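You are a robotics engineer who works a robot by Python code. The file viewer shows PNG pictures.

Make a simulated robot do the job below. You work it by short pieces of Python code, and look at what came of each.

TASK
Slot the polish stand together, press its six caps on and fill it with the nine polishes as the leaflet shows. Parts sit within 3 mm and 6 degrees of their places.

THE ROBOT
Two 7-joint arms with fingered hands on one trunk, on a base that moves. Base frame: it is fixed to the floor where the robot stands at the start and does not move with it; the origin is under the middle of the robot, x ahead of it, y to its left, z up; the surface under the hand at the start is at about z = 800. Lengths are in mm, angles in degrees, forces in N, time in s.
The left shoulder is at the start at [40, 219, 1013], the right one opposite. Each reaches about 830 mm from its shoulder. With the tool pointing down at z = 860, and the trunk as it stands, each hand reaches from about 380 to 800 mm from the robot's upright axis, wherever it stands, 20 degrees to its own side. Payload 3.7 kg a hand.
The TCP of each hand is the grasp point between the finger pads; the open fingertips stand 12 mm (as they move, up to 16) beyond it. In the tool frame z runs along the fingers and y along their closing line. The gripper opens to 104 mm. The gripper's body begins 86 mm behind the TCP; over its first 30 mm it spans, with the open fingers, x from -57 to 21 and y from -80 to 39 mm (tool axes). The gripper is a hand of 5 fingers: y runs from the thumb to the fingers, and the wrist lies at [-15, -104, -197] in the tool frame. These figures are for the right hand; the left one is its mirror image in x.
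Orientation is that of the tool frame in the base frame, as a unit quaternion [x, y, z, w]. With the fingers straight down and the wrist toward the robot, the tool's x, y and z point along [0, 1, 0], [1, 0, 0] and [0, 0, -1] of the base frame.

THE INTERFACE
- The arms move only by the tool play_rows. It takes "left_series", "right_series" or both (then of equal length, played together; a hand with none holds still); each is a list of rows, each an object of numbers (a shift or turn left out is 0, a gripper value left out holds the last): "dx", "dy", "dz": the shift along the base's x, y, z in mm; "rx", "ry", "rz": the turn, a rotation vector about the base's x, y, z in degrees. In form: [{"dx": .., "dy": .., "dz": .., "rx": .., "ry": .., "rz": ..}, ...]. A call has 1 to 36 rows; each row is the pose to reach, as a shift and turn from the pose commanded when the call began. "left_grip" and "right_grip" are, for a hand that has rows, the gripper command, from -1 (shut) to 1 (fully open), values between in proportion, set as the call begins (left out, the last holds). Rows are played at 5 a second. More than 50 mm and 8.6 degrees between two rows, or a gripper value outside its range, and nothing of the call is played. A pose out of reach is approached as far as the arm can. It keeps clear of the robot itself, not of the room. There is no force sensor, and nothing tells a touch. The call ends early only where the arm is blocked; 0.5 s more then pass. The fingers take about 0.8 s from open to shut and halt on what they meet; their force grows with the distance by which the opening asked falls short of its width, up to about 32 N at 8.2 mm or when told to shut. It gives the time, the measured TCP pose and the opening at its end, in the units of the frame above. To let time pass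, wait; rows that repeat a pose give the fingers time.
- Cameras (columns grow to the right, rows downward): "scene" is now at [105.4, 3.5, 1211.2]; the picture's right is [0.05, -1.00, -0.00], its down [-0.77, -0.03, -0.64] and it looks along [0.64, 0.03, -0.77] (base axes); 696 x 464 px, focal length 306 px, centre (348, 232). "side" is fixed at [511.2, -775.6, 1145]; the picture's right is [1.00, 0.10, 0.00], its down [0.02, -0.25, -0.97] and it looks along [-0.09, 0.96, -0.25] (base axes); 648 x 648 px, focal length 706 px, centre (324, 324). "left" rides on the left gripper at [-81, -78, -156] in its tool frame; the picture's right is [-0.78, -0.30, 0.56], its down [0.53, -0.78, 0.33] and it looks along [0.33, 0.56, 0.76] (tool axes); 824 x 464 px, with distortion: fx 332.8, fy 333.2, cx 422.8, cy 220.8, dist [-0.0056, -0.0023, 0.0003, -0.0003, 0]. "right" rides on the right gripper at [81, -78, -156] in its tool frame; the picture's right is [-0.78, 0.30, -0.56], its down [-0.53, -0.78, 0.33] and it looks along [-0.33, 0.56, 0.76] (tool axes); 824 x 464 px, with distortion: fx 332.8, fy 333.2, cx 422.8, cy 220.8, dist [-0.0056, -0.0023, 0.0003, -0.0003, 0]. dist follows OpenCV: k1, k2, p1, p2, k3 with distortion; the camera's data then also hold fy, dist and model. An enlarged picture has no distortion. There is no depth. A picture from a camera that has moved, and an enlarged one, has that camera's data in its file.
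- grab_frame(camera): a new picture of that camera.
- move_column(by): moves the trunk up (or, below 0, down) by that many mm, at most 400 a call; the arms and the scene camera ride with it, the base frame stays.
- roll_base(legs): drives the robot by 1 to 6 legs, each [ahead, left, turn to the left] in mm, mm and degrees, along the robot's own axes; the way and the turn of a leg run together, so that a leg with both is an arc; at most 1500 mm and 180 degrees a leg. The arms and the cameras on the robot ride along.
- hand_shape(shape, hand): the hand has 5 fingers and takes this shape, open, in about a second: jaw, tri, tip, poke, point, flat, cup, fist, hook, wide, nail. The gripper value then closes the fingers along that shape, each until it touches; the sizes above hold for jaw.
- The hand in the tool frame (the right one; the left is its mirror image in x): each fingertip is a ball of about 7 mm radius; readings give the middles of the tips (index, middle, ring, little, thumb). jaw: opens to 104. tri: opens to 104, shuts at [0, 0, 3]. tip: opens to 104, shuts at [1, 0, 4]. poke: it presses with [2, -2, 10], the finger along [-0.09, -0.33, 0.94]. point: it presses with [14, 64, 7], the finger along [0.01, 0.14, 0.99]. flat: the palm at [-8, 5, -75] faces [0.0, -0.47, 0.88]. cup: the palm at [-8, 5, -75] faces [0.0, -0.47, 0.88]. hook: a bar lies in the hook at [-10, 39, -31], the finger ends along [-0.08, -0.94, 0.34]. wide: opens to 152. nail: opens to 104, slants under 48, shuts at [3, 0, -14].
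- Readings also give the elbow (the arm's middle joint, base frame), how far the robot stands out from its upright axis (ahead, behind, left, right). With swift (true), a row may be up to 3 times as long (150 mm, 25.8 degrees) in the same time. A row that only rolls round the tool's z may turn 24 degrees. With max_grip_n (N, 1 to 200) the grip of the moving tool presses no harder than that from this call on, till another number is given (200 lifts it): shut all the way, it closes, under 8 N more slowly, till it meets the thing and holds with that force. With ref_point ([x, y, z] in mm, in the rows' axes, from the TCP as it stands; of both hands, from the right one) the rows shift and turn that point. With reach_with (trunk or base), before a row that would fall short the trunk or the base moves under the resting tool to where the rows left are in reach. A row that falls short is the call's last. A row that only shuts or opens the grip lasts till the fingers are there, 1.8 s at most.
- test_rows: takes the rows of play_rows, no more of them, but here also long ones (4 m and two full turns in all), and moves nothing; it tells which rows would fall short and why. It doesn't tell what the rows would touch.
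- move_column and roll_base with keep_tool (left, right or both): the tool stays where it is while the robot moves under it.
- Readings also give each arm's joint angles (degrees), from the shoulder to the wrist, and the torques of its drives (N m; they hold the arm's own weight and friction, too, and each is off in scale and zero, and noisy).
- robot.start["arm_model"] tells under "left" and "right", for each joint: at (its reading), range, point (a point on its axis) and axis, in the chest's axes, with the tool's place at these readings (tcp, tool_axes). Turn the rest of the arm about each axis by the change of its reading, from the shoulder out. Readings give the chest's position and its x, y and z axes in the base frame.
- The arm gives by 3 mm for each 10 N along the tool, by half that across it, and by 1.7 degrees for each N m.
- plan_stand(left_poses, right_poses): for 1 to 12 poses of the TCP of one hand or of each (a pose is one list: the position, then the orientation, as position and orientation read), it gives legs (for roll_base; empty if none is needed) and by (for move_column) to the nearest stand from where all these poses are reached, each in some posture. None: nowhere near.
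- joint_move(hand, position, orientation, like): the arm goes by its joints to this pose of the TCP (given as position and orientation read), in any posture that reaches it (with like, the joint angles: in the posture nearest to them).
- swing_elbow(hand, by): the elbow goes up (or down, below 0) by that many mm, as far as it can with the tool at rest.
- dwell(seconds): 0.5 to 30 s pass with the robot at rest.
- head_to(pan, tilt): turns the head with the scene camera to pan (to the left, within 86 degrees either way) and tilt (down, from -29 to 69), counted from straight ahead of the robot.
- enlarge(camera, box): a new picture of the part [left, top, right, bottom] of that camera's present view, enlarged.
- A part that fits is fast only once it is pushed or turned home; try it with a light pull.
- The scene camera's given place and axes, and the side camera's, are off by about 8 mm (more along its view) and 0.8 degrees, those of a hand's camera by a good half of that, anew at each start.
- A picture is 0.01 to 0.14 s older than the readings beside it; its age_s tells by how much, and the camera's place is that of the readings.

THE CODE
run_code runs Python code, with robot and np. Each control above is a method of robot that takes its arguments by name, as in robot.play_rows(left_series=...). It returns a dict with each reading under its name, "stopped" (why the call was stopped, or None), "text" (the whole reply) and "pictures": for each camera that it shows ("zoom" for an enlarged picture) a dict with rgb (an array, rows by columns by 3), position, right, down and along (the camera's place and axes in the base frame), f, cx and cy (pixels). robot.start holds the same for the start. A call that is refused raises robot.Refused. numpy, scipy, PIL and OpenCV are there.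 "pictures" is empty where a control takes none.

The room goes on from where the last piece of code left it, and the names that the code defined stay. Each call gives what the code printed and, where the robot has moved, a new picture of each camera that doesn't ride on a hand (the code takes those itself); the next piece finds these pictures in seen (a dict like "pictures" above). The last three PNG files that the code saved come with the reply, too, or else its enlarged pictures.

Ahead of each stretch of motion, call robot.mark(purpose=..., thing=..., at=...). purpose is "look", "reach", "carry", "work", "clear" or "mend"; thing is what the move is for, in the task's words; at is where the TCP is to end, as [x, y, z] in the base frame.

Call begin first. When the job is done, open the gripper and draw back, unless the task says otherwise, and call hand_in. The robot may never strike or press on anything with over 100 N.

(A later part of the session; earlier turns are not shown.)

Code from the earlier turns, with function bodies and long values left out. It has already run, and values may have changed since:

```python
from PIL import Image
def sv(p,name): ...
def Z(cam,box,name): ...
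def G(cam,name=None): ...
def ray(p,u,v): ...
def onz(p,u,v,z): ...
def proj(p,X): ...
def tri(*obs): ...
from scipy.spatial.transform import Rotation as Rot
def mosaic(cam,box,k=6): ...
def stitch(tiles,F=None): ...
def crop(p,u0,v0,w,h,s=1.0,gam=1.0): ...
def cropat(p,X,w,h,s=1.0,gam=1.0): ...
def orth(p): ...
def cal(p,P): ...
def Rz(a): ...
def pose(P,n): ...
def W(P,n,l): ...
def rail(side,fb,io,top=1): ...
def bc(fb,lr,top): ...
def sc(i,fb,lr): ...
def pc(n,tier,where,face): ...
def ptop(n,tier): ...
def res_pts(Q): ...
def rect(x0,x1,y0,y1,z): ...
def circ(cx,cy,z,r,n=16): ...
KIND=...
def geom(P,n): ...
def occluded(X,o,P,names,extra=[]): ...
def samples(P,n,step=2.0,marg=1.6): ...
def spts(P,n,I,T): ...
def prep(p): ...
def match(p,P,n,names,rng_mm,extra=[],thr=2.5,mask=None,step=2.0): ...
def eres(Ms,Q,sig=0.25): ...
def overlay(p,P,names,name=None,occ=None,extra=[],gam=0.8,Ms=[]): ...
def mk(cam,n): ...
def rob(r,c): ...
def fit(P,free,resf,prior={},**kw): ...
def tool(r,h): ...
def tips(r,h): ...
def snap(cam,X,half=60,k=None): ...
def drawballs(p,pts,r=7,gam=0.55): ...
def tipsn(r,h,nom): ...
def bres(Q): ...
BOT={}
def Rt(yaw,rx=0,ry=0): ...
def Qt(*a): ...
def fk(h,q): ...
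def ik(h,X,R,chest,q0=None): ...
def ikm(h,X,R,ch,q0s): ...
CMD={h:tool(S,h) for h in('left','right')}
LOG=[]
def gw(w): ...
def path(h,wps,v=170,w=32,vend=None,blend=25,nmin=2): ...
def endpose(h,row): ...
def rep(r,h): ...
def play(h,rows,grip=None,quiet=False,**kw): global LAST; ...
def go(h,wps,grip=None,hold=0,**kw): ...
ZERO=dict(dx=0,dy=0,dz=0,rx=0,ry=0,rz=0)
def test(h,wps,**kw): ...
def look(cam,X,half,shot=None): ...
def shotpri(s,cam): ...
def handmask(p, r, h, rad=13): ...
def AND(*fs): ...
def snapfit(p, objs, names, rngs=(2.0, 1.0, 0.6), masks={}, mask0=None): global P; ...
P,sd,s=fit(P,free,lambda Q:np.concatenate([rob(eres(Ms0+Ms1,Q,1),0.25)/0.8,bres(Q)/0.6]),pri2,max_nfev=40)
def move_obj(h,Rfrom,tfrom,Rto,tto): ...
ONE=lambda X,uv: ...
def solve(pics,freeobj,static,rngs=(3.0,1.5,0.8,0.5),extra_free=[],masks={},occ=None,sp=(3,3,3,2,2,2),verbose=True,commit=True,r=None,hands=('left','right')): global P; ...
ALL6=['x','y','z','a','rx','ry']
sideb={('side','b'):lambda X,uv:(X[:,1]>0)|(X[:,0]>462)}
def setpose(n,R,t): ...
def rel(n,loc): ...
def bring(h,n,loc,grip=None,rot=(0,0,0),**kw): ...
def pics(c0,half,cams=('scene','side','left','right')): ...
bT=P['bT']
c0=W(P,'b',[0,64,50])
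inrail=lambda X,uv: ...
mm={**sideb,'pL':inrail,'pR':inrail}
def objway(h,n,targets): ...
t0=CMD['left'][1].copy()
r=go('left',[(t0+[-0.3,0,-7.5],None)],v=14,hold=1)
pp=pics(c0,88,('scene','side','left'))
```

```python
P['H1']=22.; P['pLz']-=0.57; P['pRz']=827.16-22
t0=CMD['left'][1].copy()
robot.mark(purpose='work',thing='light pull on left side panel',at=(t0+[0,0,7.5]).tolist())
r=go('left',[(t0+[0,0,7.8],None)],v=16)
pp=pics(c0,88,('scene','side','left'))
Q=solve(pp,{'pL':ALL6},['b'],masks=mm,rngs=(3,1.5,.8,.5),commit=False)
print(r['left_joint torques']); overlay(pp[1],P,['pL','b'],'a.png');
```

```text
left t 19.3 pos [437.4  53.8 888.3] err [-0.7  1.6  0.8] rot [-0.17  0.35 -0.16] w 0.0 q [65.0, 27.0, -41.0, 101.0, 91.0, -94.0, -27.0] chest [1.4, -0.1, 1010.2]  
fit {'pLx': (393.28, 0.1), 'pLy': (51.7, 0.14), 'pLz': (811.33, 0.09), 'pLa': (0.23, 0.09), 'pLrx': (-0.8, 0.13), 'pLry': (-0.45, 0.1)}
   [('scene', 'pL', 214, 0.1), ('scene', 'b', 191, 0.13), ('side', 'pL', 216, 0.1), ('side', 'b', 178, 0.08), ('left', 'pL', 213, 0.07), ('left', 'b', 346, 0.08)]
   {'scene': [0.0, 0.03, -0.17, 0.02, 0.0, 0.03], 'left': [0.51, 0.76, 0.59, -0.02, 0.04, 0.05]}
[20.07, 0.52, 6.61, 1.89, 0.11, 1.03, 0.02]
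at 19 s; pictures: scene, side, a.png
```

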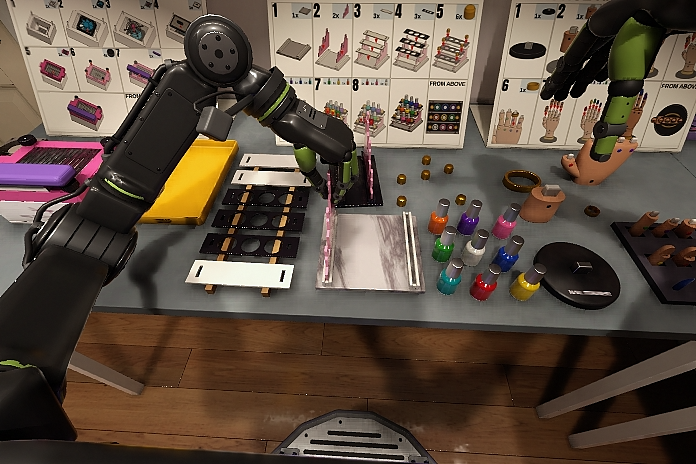

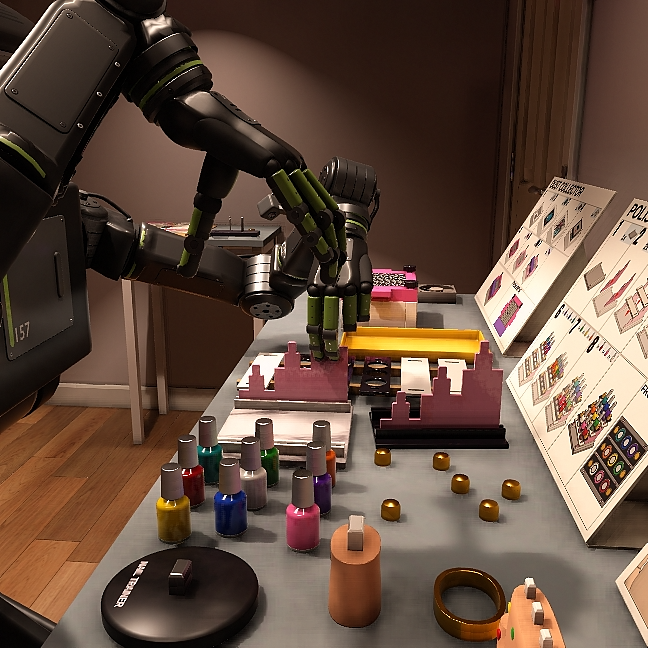

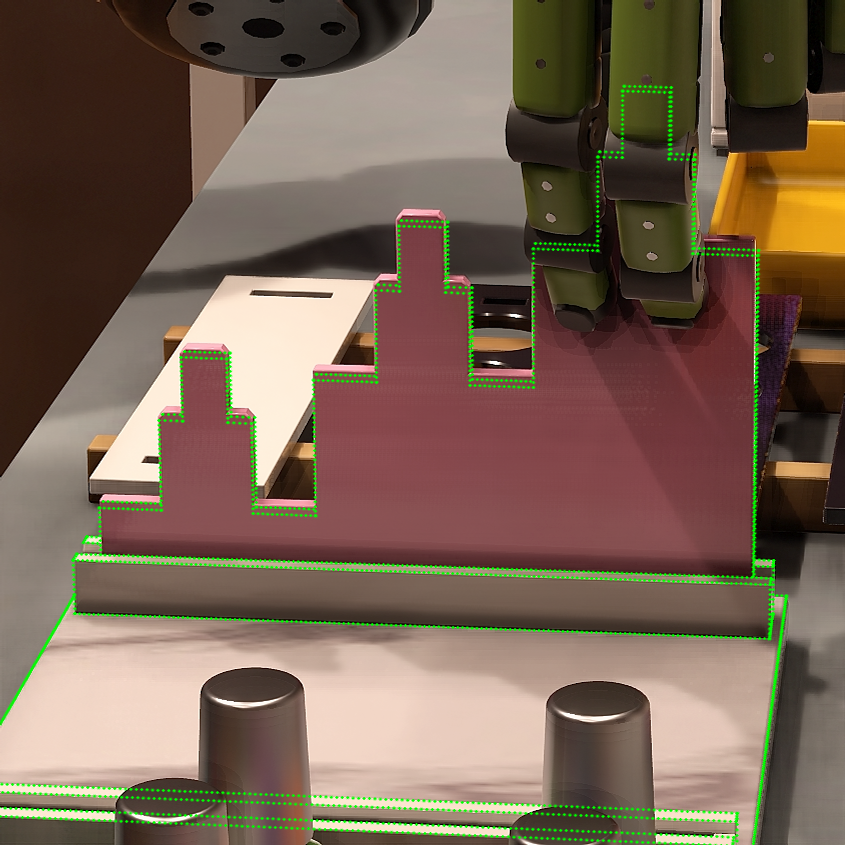

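```python
t0=CMD['left'][1].copy()
robot.mark(purpose='work',thing='seat left side panel',at=(t0-[0,0,4]).tolist())
r=go('left',[(t0+[-0.1,-0.6,-4.2],None)],v=16)
t0=CMD['left'][1].copy()
robot.mark(purpose='clear',thing='left side panel',at=(t0+[0,0,65]).tolist())
r=play('left',[ZERO,ZERO,dict(ZERO,dz=1)],grip=gw(22))
gR=W(P,'pR',[46,0,0]); gR[2]=879; RR_=Rt(P['pRa']-90)
robot.mark(purpose='reach',thing='right side panel',at=gR.tolist())
r=go('left',[(t0+[0,0,72],None),(gR+[0,0,72],RR_),(gR+[0,0,25],RR_)],v=150,blend=14)
c1=W(P,'pR',[20,0,70])
setpose('pL',Rz(P['ba']),W(P,'b',[0.3,64,bT]))
pp=[look('scene',[480,20,850],130),look('side',[480,20,860],160),look('left',c1,75)]
solve(pp,{'pL':ALL6},['b','pR'],masks={**mm,'pR':lambda X,uv:X[:,2]>821},rngs=(2,1,.5)); rel('pL',[0,64,bT])
Image.fromarray(drawballs(pp[0],tips(r,'left'),gam=.8)).save('a.png')
```

```text
left t 20.3 pos [436.4  51.7 885. ] err [-1.6  0.1  1.7] rot [-0.17  0.35 -0.16] w 0.0 q [65.0, 27.0, -41.0, 101.0, 91.0, -93.0, -27.0] chest [1.5, -0.1, 1010.2]  
left t 22.2 pos [436.8  51.5 885.7] err [-1.2 -0.1  1.4] rot [-0.17  0.23 -0.15] w 24.3 q [65.0, 27.0, -41.0, 101.0, 91.0, -93.0, -27.0] chest [1.5, -0.1, 1010.2]  
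left t 25.3 pos [616.1  -2.8 905.2] err [-1.7  0.3  1.2] rot [-0.12  0.11  0.04] w 24.3 q [89.0, 0.0, -50.0, 31.0, 85.0, -89.0, -56.0] chest [2.3, -2.0, 1013.2]  
fit {'pLx': (392.89, 0.1), 'pLy': (51.78, 0.15), 'pLz': (809.27, 0.09), 'pLa': (0.25, 0.08), 'pLrx': (0.06, 0.13), 'pLry': (-0.01, 0.08)}
   [('scene', 'pL', 231, 0.06), ('scene', 'b', 324, 0.09), ('scene', 'pR', 189, 0.32), ('side', 'pL', 277, 0.11), ('side', 'b', 196, 0.08), ('side', 'pR', 146, 0.37), ('left', 'pR', 169, 0.11)]
   {'scene': [0.13, -0.05, 0.16, 0.02, -0.02, 0.11], 'left': [0.9, -0.03, 0.5, 0.01, 0.06, 0.03]}
pL off (base axes) [ 0.32 -0.17 -0.06] rot [ 0.06 -0.01 -0.21]
at 25 s; pictures: scene, side, a.png
```

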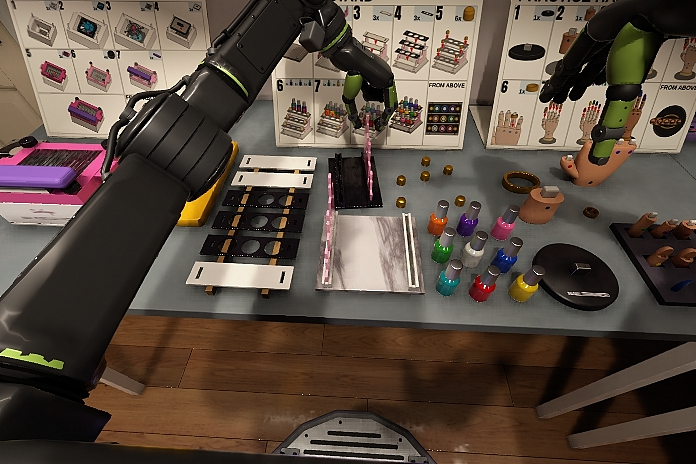

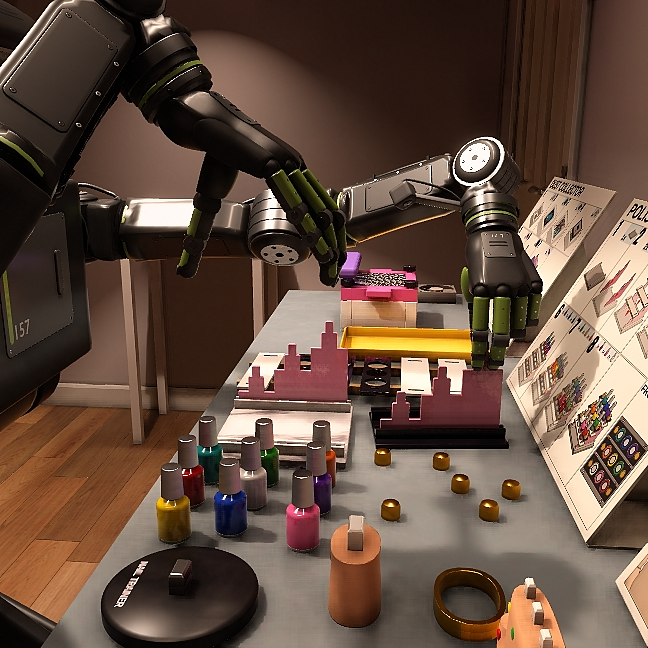

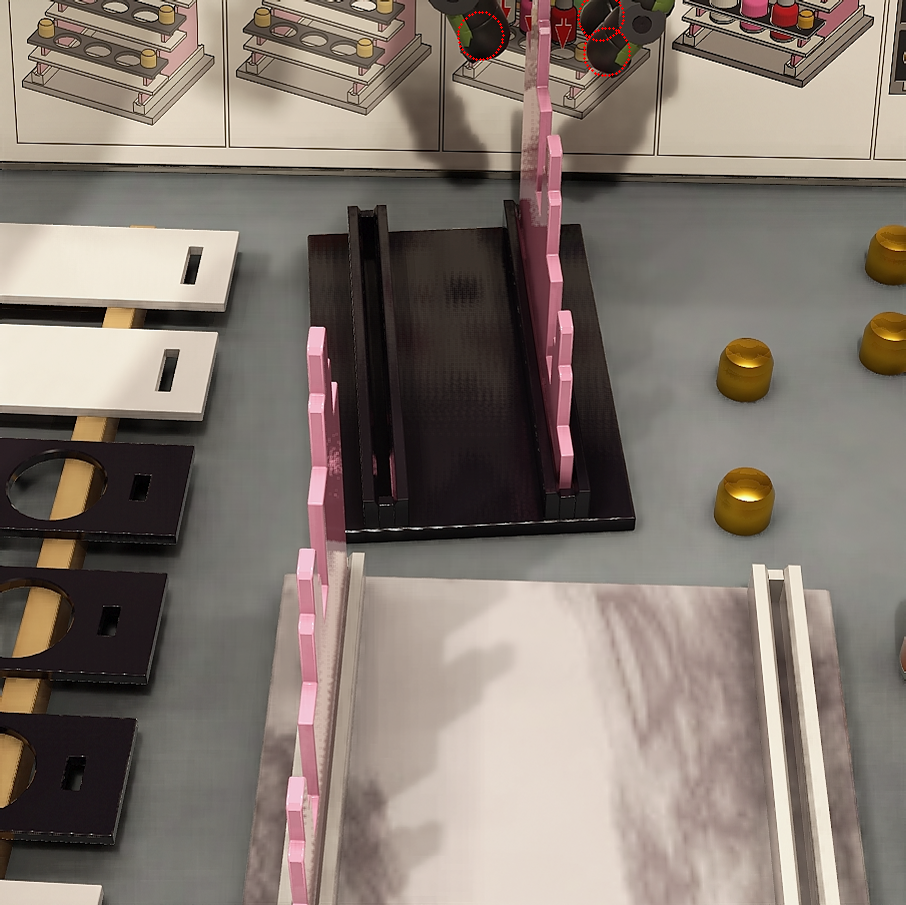

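```python
solve(pp,{'pR':ALL6},['b','pL'],masks={**mm,'pR':lambda X,uv:X[:,2]>821},rngs=(1.5,.8,.5))
gR=W(P,'pR',[46,0,74]); RR_=Rz(-1.0)@Rt(P['pRa']-90)
r=go('left',[(gR+[1,0,-1],RR_)],grip=gw(12),v=60)
r=play('left',[ZERO]*3,grip=-1,max_grip_n=25)
print(r['left_fingertips'])
Rp,tp_=pose(P,'pR')
# expect the same small turn in the pinch as with the first panel
D=Rot.from_rotvec(np.radians([2.95,-1.7,0.8])).as_matrix(); piv=CMD['left'][1]
setpose('pR',D@Rp,piv+D@(tp_-piv))
wp=objway('left','pR',[([1.5,-64,bT+38],(0,-1.5,0)),([1.5,-64,bT+18],(0,-1.5,0))])
robot.mark(purpose='carry',thing='right side panel',at=(wp[-1][0]-[0,0,18]).tolist())
r=go('left',[(piv+[0,0,42],None)]+wp,v=130,blend=18)
c0=W(P,'b',[0,-64,50]); pp=pics(c0,90)
sideb2={('side','b'):lambda X,uv:(X[:,1]>0)|(X[:,0]>462),('side','pR'):lambda X,uv:X[:,2]>872}
solve(pp,{'pR':ALL6},['b','pL'],masks={**sideb2,'pL':inrail},rngs=(4,2,1,.5)); rel('pR',[0,-64,bT])
for m,nm in((pp[0],'a.png'),(pp[1],'b.png'),(pp[3],'c.png')): overlay(m,P,['pR','b'],nm,gam=.8)
```

```text
fit {'pRx': (572.91, 0.13), 'pRy': (-6.4, 0.17), 'pRz': (805.28, 0.1), 'pRa': (6.31, 0.08), 'pRrx': (0.12, 0.12), 'pRry': (-0.0, 0.12)}
   [('scene', 'pR', 219, 0.04), ('scene', 'b', 324, 0.08), ('scene', 'pL', 231, 0.07), ('side', 'pR', 182, 0.1), ('side', 'b', 196, 0.08), ('side', 'pL', 277, 0.11), ('left', 'pR', 213, 0.06)]
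   {'scene': [0.22, -0.07, 0.23, 0.02, -0.03, 0.06], 'left': [0.61, 1.15, -0.44, -0.06, 0.05, 0.03]}
left t 26.7 pos [620.7  -0.9 879.1] err [1.1 0.6 0.8] rot [0.11 0.12 0.08] w 10.8 q [86.0, 1.0, -50.0, 32.0, 84.0, -87.0, -56.0] chest [2.4, -1.9, 1013.2]  
left t 28.0 pos [620.7  -0.8 879.2] err [1.1 0.7 0.9] rot [-0.    0.11 -0.03] w 0.9 q [86.0, 1.0, -50.0, 32.0, 84.0, -87.0, -57.0] chest [2.4, -1.9, 1013.2]  
[[-6.2, 7.6, 4.3], [9.8, 6.4, 3.7], [25.2, -6.1, -61.7], [36.0, -8.3, -66.9], [1.7, -7.4, 2.0]]
left t 30.8 pos [438.5 -76.1 902. ] err [-1.7 -0.4  0.5] rot [-0.12  0.2  -0.17] w 0.0 q [75.0, 11.0, -53.0, 90.0, 87.0, -85.0, -19.0] chest [2.0, -0.1, 1011.1]  
fit {'pRx': (393.74, 0.26), 'pRy': (-76.99, 0.1), 'pRz': (824.76, 0.29), 'pRa': (-0.35, 0.11), 'pRrx': (-1.49, 0.12), 'pRry': (-1.71, 0.2)}
   [('scene', 'pR', 172, 0.4), ('scene', 'b', 182, 0.11), ('side', 'pR', 31, 0.25), ('side', 'b', 90, 0.08), ('side', 'pL', 121, 0.11), ('left', 'pR', 116, 0.24), ('left', 'b', 93, 0.07), ('right', 'pR', 80, 0.3), ('right', 'b', 165, 0.06)]
   {'scene': [0.05, 0.19, -0.62, 0.03, -0.02, 0.03], 'left': [0.39, -0.45, -0.14, 0.04, 0.01, -0.02], 'right': [0.29, 0.06, 0.36, -0.02, 0.05, -0.01]}
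pR off (base axes) [ 0.14 -0.95 15.43] rot [-1.5  -1.7  -0.81]
at 31 s; pictures: scene, side, a.png, b.png, c.png
```

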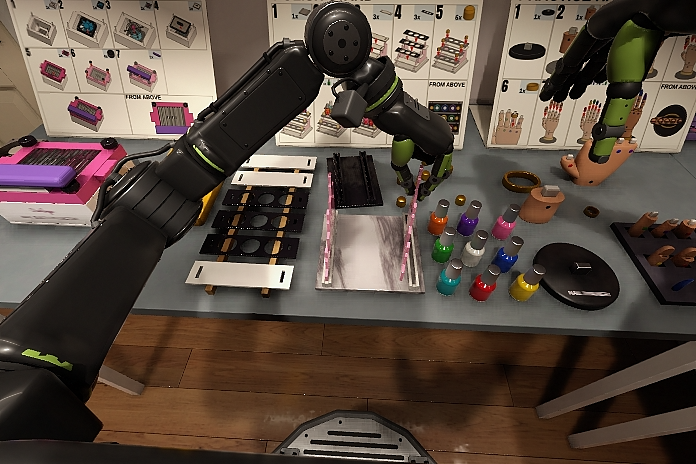

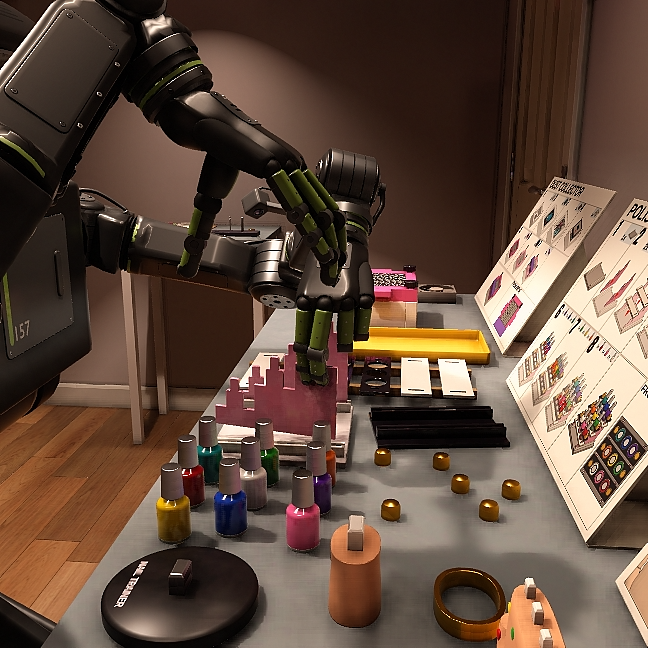

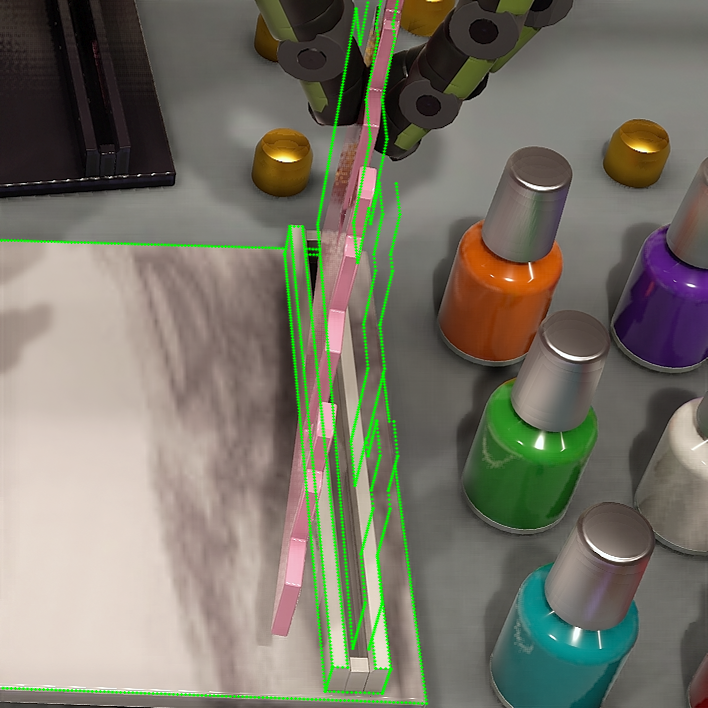

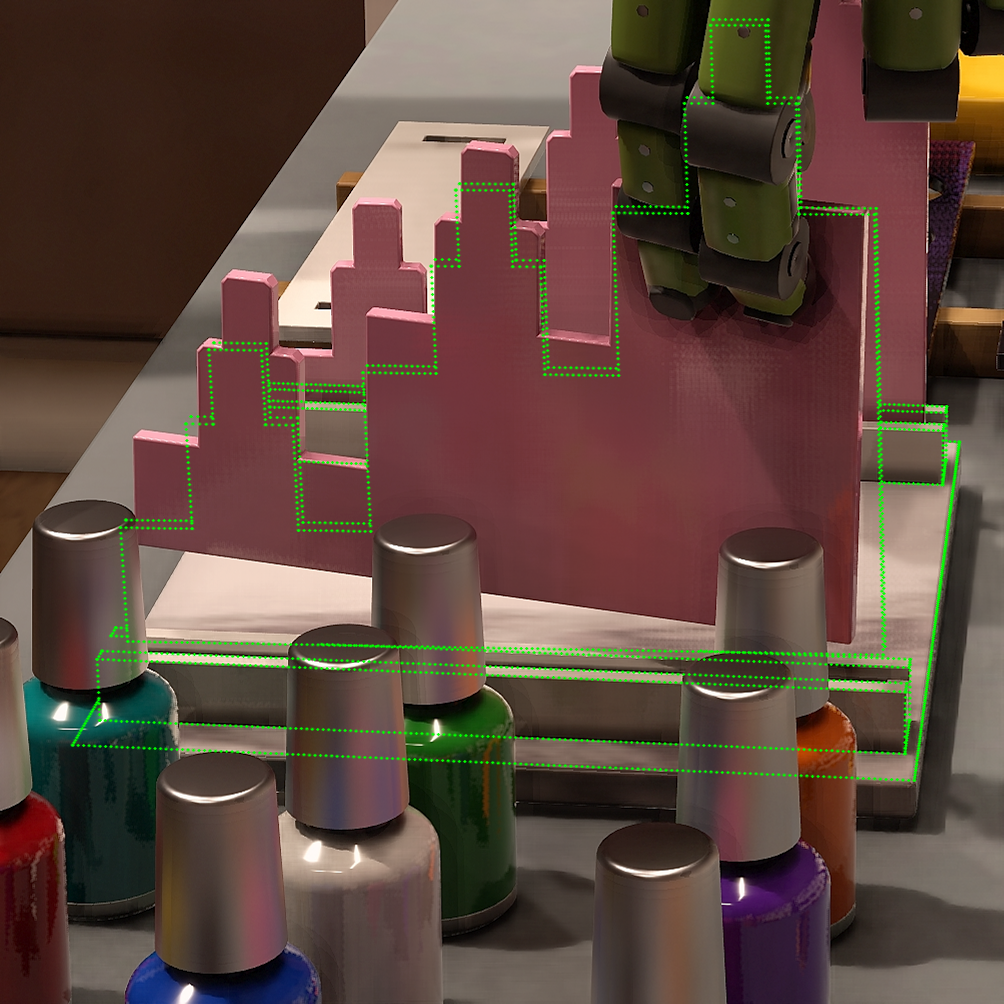

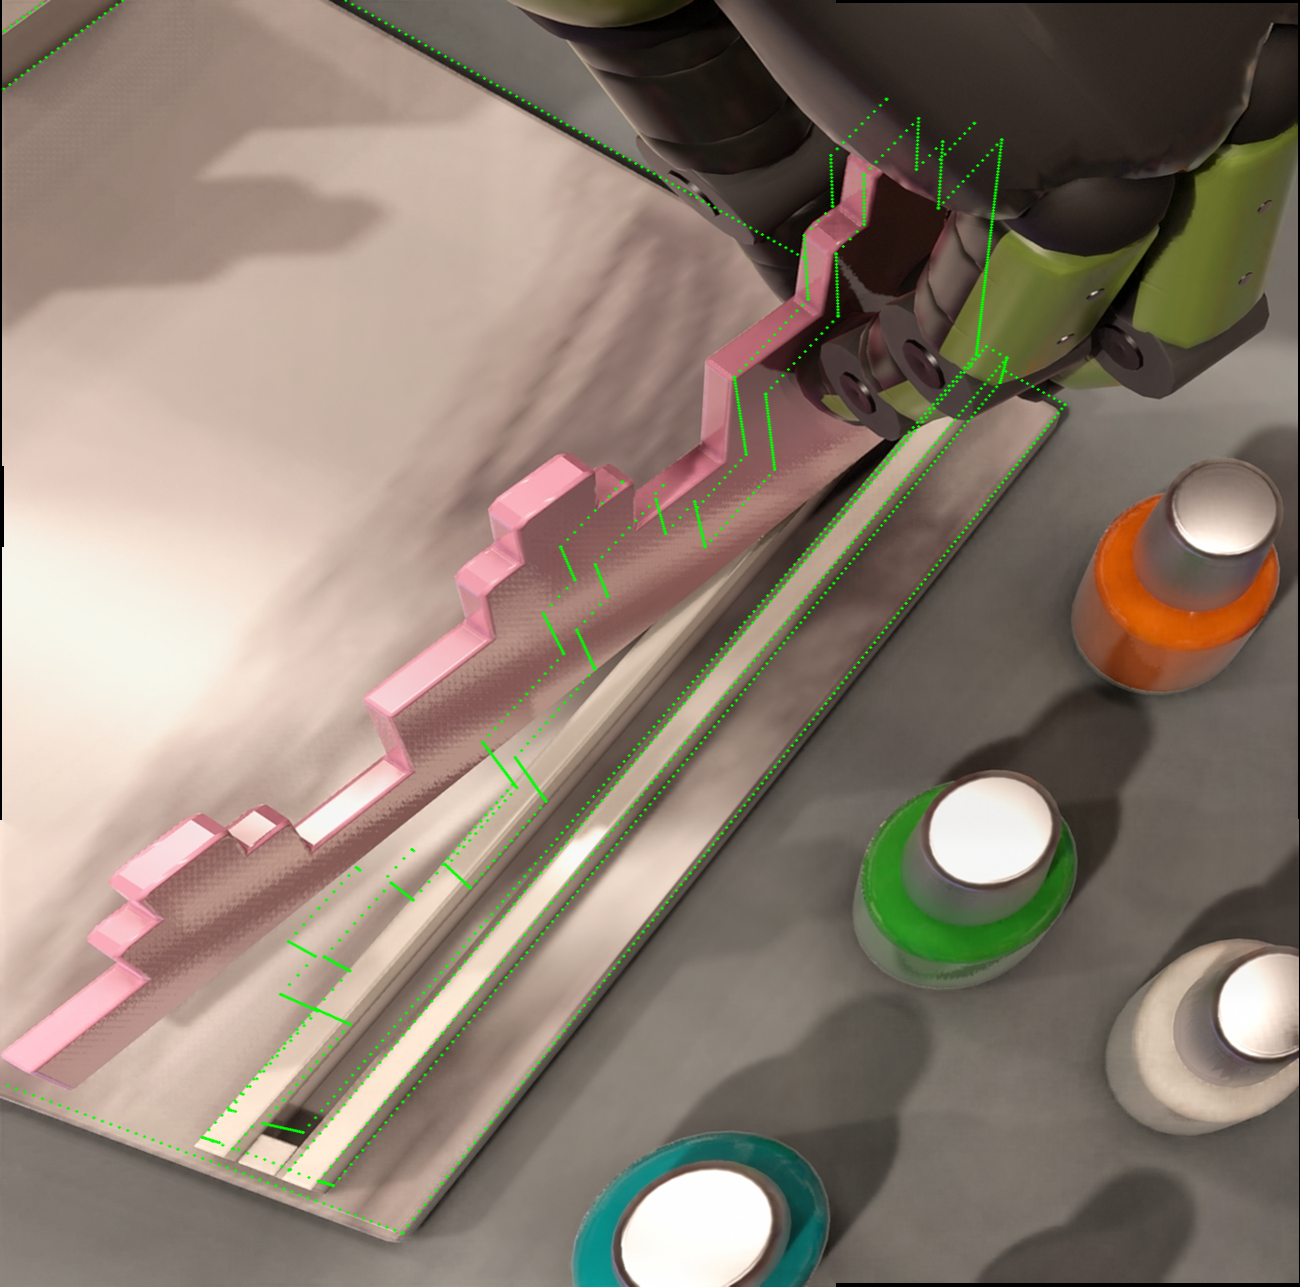

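```python
def seed(n,clicks,dofs=ALL6):
    global P
    def f(Q): return np.concatenate([proj(cal(p,Q),W(Q,n,l))-[u,v] for p,l,u,v in clicks])/2
    P,sd,s=fit(P,[n+d for d in dofs],f); print('seed',[round(P[n+d],2) for d in dofs],np.abs(f(P)*2).max().round(1))
sc_,sd_,lf_,rt_=pp
seed('pR',[(sd_,(-69,-2,22),134,437),(sd_,(-56,-2,22),199,447),(sd_,(-23,-2,52),367,316),(sd_,(23,-2,52),611,347),(sd_,(69,-2,82),861,215),(sd_,(69,-2,0),850,644),
 (sc_,(-69,2,0),273,634),(sc_,(-69,-2,0),287,636),(rt_,(-69,2,22),1,1055),(rt_,(-69,-2,22),33,1072),(rt_,(-23,2,52),365,698),(rt_,(-23,-2,52),392,714),(rt_,(23,2,82),708,361),(rt_,(23,-2,82),734,378)])
def botmask(p):
    o=cal(p,P)['position']; pts=np.array([[X[0],X[1],z,r_] for X in BOT.values() for z,r_ in [(808,15),(820,15),(830,15),(843,11),(852,10.5),(861,10.5)]])
    def f(X,uv):
        d=X-o; L=np.linalg.norm(d,axis=1); d=d/L[:,None]; c=pts[:,:3]-o; al=d@c.T
        dist=np.sqrt(np.maximum((c**2).sum(1)[None]-al**2,0))
        return ~((dist<pts[:,3][None])&(al<L[:,None])).any(1)
    return f
bm=botmask(sd_)
mk2={('side',n):bm for n in KIND}; mk2['pL']=inrail
solve(pp,{'pR':ALL6},['b','pL'],masks=mk2,rngs=(1.5,.8,.5)); rel('pR',[0,-64,bT])
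print(r['left_fingertips'])
overlay(lf_,P,['pR','b'],'a.png'); overlay(sd_,P,['pR'],'b.png');
```

```text
seed [388.83, -65.74, 830.16, -8.99, 1.82, 1.55] 5.5
fit {'pRx': (389.38, 0.09), 'pRy': (-66.62, 0.06), 'pRz': (830.39, 0.1), 'pRa': (-9.49, 0.05), 'pRrx': (1.08, 0.07), 'pRry': (1.48, 0.09)}
   [('scene', 'pR', 276, 0.08), ('scene', 'b', 220, 0.09), ('side', 'pR', 261, 0.18), ('side', 'b', 183, 0.1), ('side', 'pL', 112, 0.11), ('left', 'pR', 285, 0.09), ('left', 'b', 106, 0.08), ('right', 'pR', 248, 0.09), ('right', 'b', 211, 0.06)]
   {'scene': [-0.21, 0.17, -0.52, 0.02, 0.01, -0.01], 'left': [0.43, -0.72, -0.29, -0.01, 0.01, 0.04], 'right': [0.73, -0.54, 0.58, 0.02, 0.09, 0.04]}
pR off (base axes) [-4.14  9.47 21.06] rot [ 1.2   1.39 -9.96]
[[-10.9, 4.7, 3.6], [6.6, 7.4, 4.7], [24.8, -3.5, -65.7], [36.6, -6.5, -71.6], [0.4, -6.9, 2.0]]
at 31 s; pictures: a.png, b.png
```

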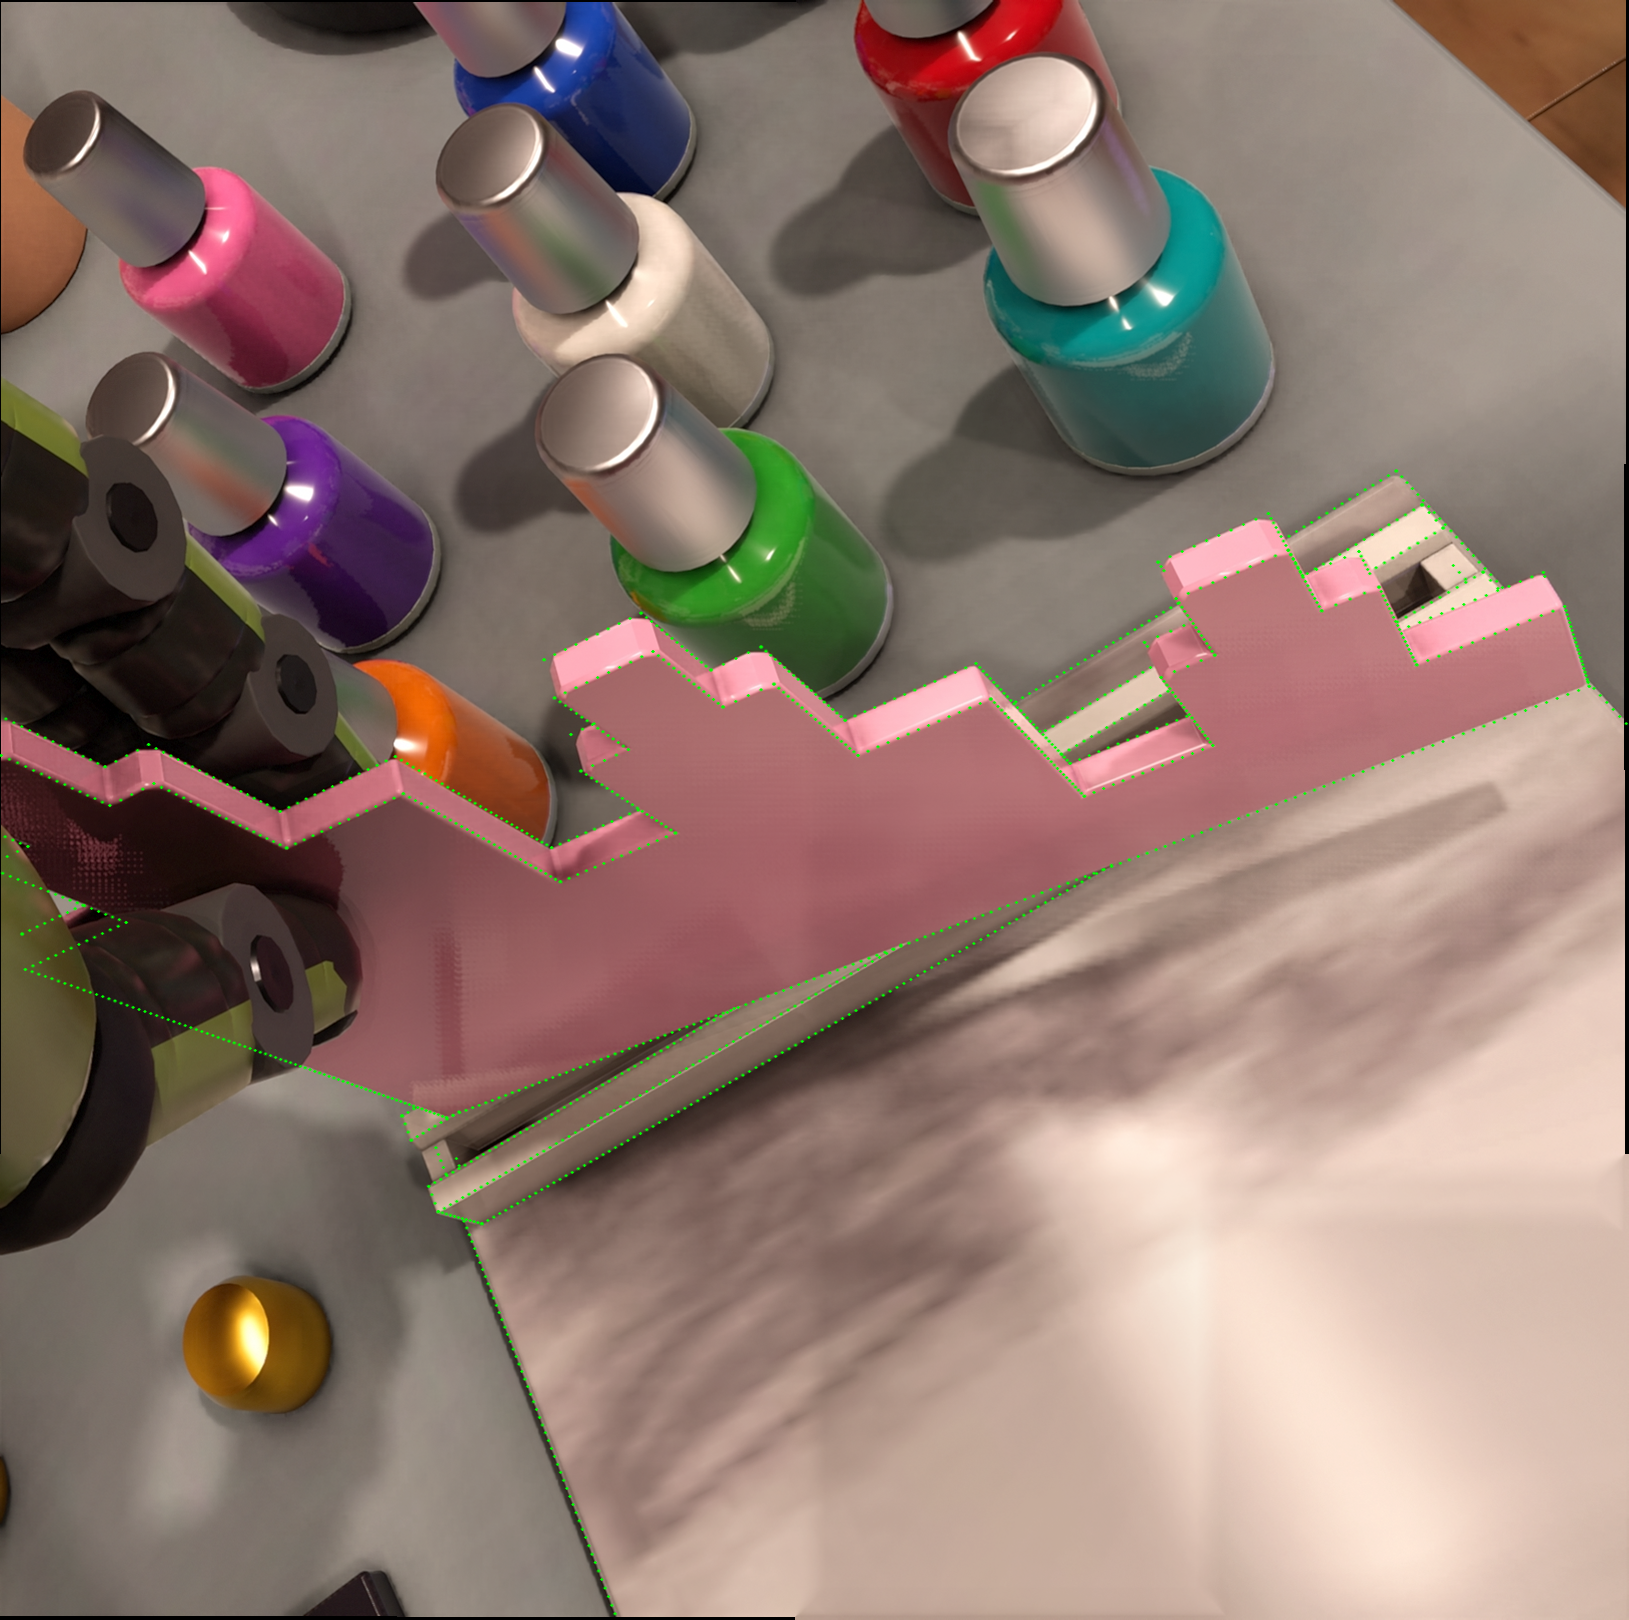

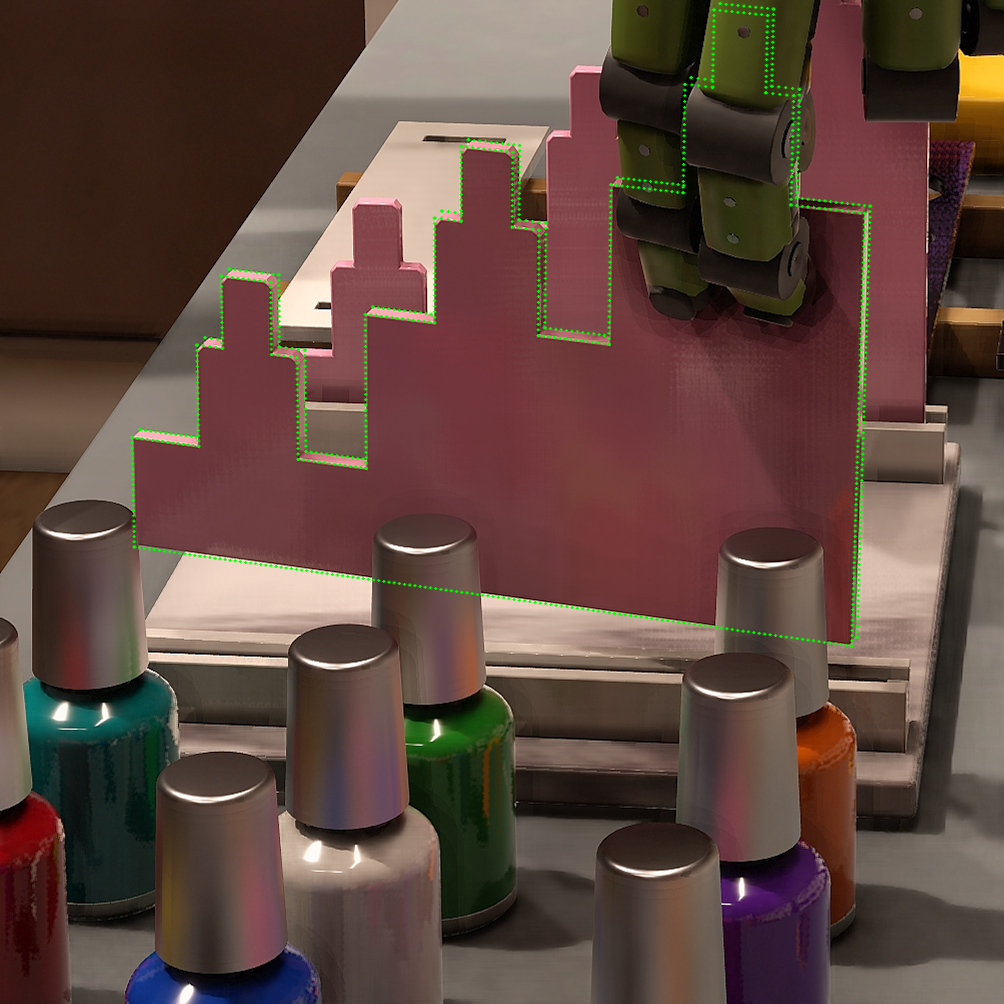

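```python
r=bring('left','pR',[-1.5,-64,bT+16.5],rot=(0,2,0),w=12)
pp=pics(c0,90)
solve(pp,{'pR':ALL6},['b','pL'],masks=mk2,rngs=(3,1.5,.8,.5)); rel('pR',[0,-64,bT]); print(r['left_fingertips'])
overlay(pp[0],P,['pR','b'],'a.png');
```

```text
left t 32.4 pos [444.  -73.9 896.8] err [-0.3  1.   0.3] rot [ 0.14  0.1  -0.29] w 0.0 q [74.0, 13.0, -54.0, 94.0, 82.0, -82.0, -9.0] chest [1.9, -0.1, 1011.1]  
fit {'pRx': (391.84, 0.27), 'pRy': (-74.19, 0.08), 'pRz': (823.54, 0.18), 'pRa': (-0.32, 0.1), 'pRrx': (2.08, 0.12), 'pRry': (3.29, 0.22)}
   [('scene', 'pR', 160, 0.3), ('scene', 'b', 180, 0.05), ('side', 'pR', 57, 0.39), ('side', 'b', 131, 0.09), ('side', 'pL', 158, 0.1), ('left', 'pR', 117, 0.17), ('left', 'b', 134, 0.1), ('right', 'pR', 112, 0.34), ('right', 'b', 124, 0.18)]
   {'scene': [0.05, -0.15, 0.15, 0.0, -0.01, -0.02], 'left': [0.34, 0.97, 0.18, -0.05, 0.03, -0.02], 'right': [-0.12, -0.47, 0.19, 0.02, -0.0, 0.04]}
pR off (base axes) [-1.75  1.87 14.21] rot [ 2.11  3.28 -0.79]
[[-4.9, 7.9, 4.0], [7.1, 4.4, 2.9], [24.8, -3.5, -65.7], [36.6, -6.5, -71.6], [-0.9, -7.5, 2.1]]
at 32 s; pictures: scene, side, a.png
```

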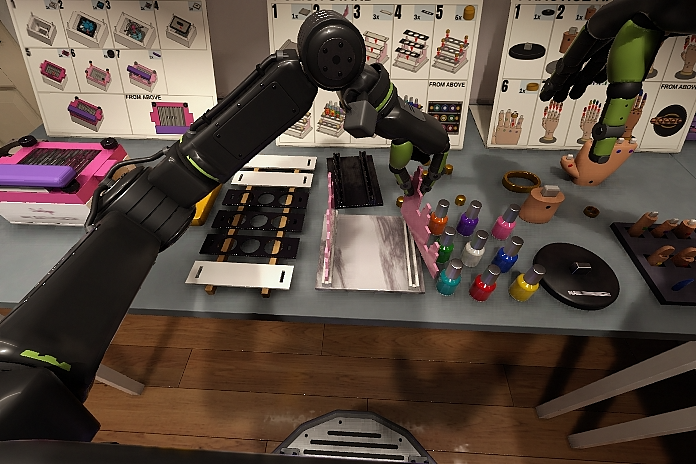

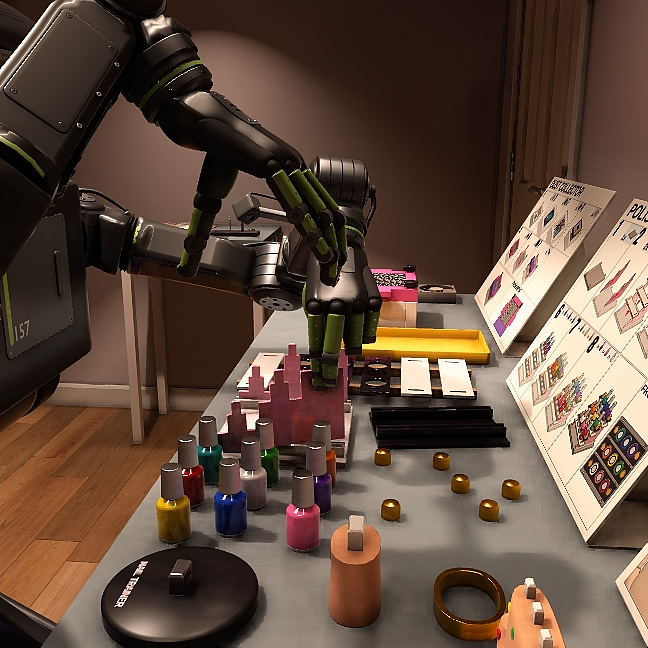

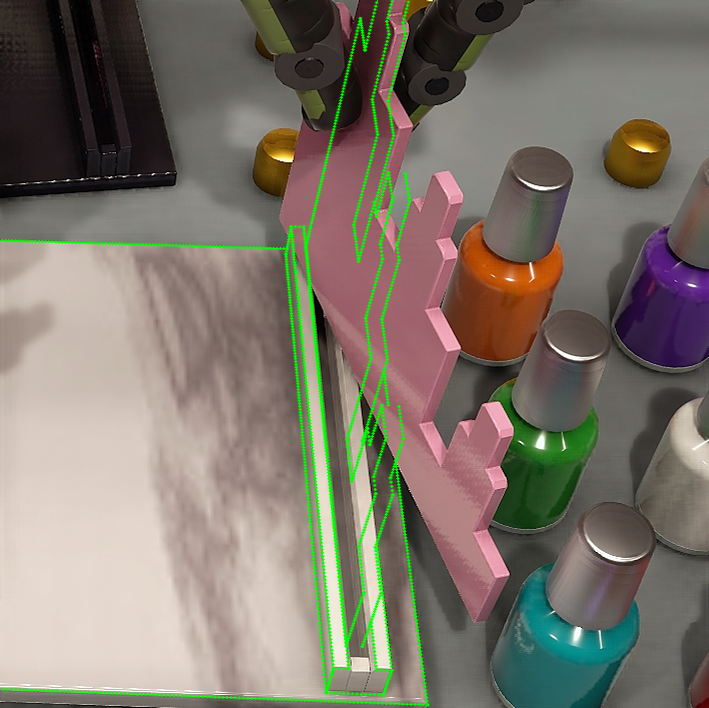

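```python
sc_,sd_,lf_,rt_=pp
seed('pR',[(sc_,(-69,2,0),474,620),(sc_,(-69,-2,0),487,618),(sc_,(-69,2,22),494,577),(sc_,(-69,-2,22),509,574),(sc_,(-23,2,52),444,353),(sc_,(-23,-2,52),459,349),(sc_,(23,2,82),398,131),(sc_,(23,-2,82),412,127),(sc_,(69,2,0),280,222)])
overlay(sd_,P,['pR'],'b.png'); overlay(rt_,P,['pR'],'c.png');
solve(pp,{'pR':ALL6},['b','pL'],masks=mk2,rngs=(4,2,1,.5)); rel('pR',[0,-64,bT])
overlay(sd_,P,['pR'],'b.png'); overlay(rt_,P,['pR'],'c.png');
for h,c,r_ in LOG: print(r_['time_s'],r_['left_width'],np.array(r_['left_fingertips'])[[0,1,4]].tolist())
```

```text
seed [404.18, -87.65, 818.77, 17.11, 0.83, -1.65] 2.1
fit {'pRx': (400.79, 0.1), 'pRy': (-87.07, 0.07), 'pRz': (821.49, 0.1), 'pRa': (17.26, 0.07), 'pRrx': (1.19, 0.09), 'pRry': (-2.07, 0.09)}
   [('scene', 'pR', 293, 0.12), ('scene', 'b', 214, 0.08), ('side', 'pR', 186, 0.11), ('side', 'b', 157, 0.09), ('side', 'pL', 178, 0.11), ('left', 'pR', 277, 0.08), ('left', 'b', 194, 0.07), ('right', 'pR', 95, 0.43), ('right', 'b', 128, 0.18)]
   {'scene': [0.55, 0.4, -0.03, -0.01, -0.04, 0.11], 'left': [0.86, 0.58, 0.28, -0.01, 0.06, 0.14], 'right': [-0.69, -0.16, -0.39, 0.02, 0.04, -0.03]}
pR off (base axes) [  7.1  -11.08  12.16] rot [ 1.48 -1.88 16.79]
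4.7 19.3 [[-8.0, 16.8, 3.3], [9.1, 16.5, 4.1], [-0.5, -17.8, 3.2]]
7.0 13.3 [[-9.3, 13.8, 3.2], [9.4, 12.2, 3.8], [-0.2, -14.1, 2.5]]
8.7 0.0 [[-4.6, 6.5, 2.9], [7.4, 5.9, 4.1], [-0.3, -6.4, 3.1]]
11.7 0.0 [[-10.6, 6.6, 3.6], [8.7, 6.8, 4.2], [-0.3, -6.4, 3.1]]
12.9 0.0 [[-7.8, 6.7, 3.9], [9.7, 6.3, 3.7], [-0.3, -6.4, 3.1]]
13.7 0.0 [[-7.8, 6.7, 3.9], [9.7, 6.3, 3.7], [-0.3, -6.4, 3.1]]
14.8 0.0 [[-8.5, 7.0, 3.7], [9.7, 6.3, 3.7], [0.7, -6.2, 2.8]]
16.9 0.0 [[-10.7, 5.7, 2.4], [8.9, 5.9, 4.3], [0.7, -7.6, 3.3]]
18.2 0.0 [[-10.5, 5.9, 3.8], [8.9, 5.9, 4.3], [0.7, -7.6, 3.3]]
19.3 0.0 [[-10.5, 5.9, 3.8], [8.9, 5.9, 4.3], [0.7, -7.6, 3.3]]
20.3 0.0 [[-10.5, 5.9, 3.8], [8.9, 5.9, 4.3], [0.7, -7.6, 3.3]]
22.2 24.3 [[-9.5, 18.6, 4.5], [8.5, 18.5, 3.1], [-0.1, -20.0, 3.5]]
25.3 24.3 [[-9.5, 18.6, 4.5], [8.5, 18.5, 3.1], [-0.1, -20.0, 3.5]]
26.7 10.8 [[-7.6, 13.0, 4.3], [8.9, 13.2, 4.2], [0.3, -14.5, 2.7]]
28.0 0.9 [[-6.2, 7.6, 4.3], [9.8, 6.4, 3.7], [1.7, -7.4, 2.0]]
30.8 0.0 [[-10.9, 4.7, 3.6], [6.6, 7.4, 4.7], [0.4, -6.9, 2.0]]
32.4 0.0 [[-4.9, 7.9, 4.0], [7.1, 4.4, 2.9], [-0.9, -7.5, 2.1]]
at 32 s; pictures: b.png, c.png
```

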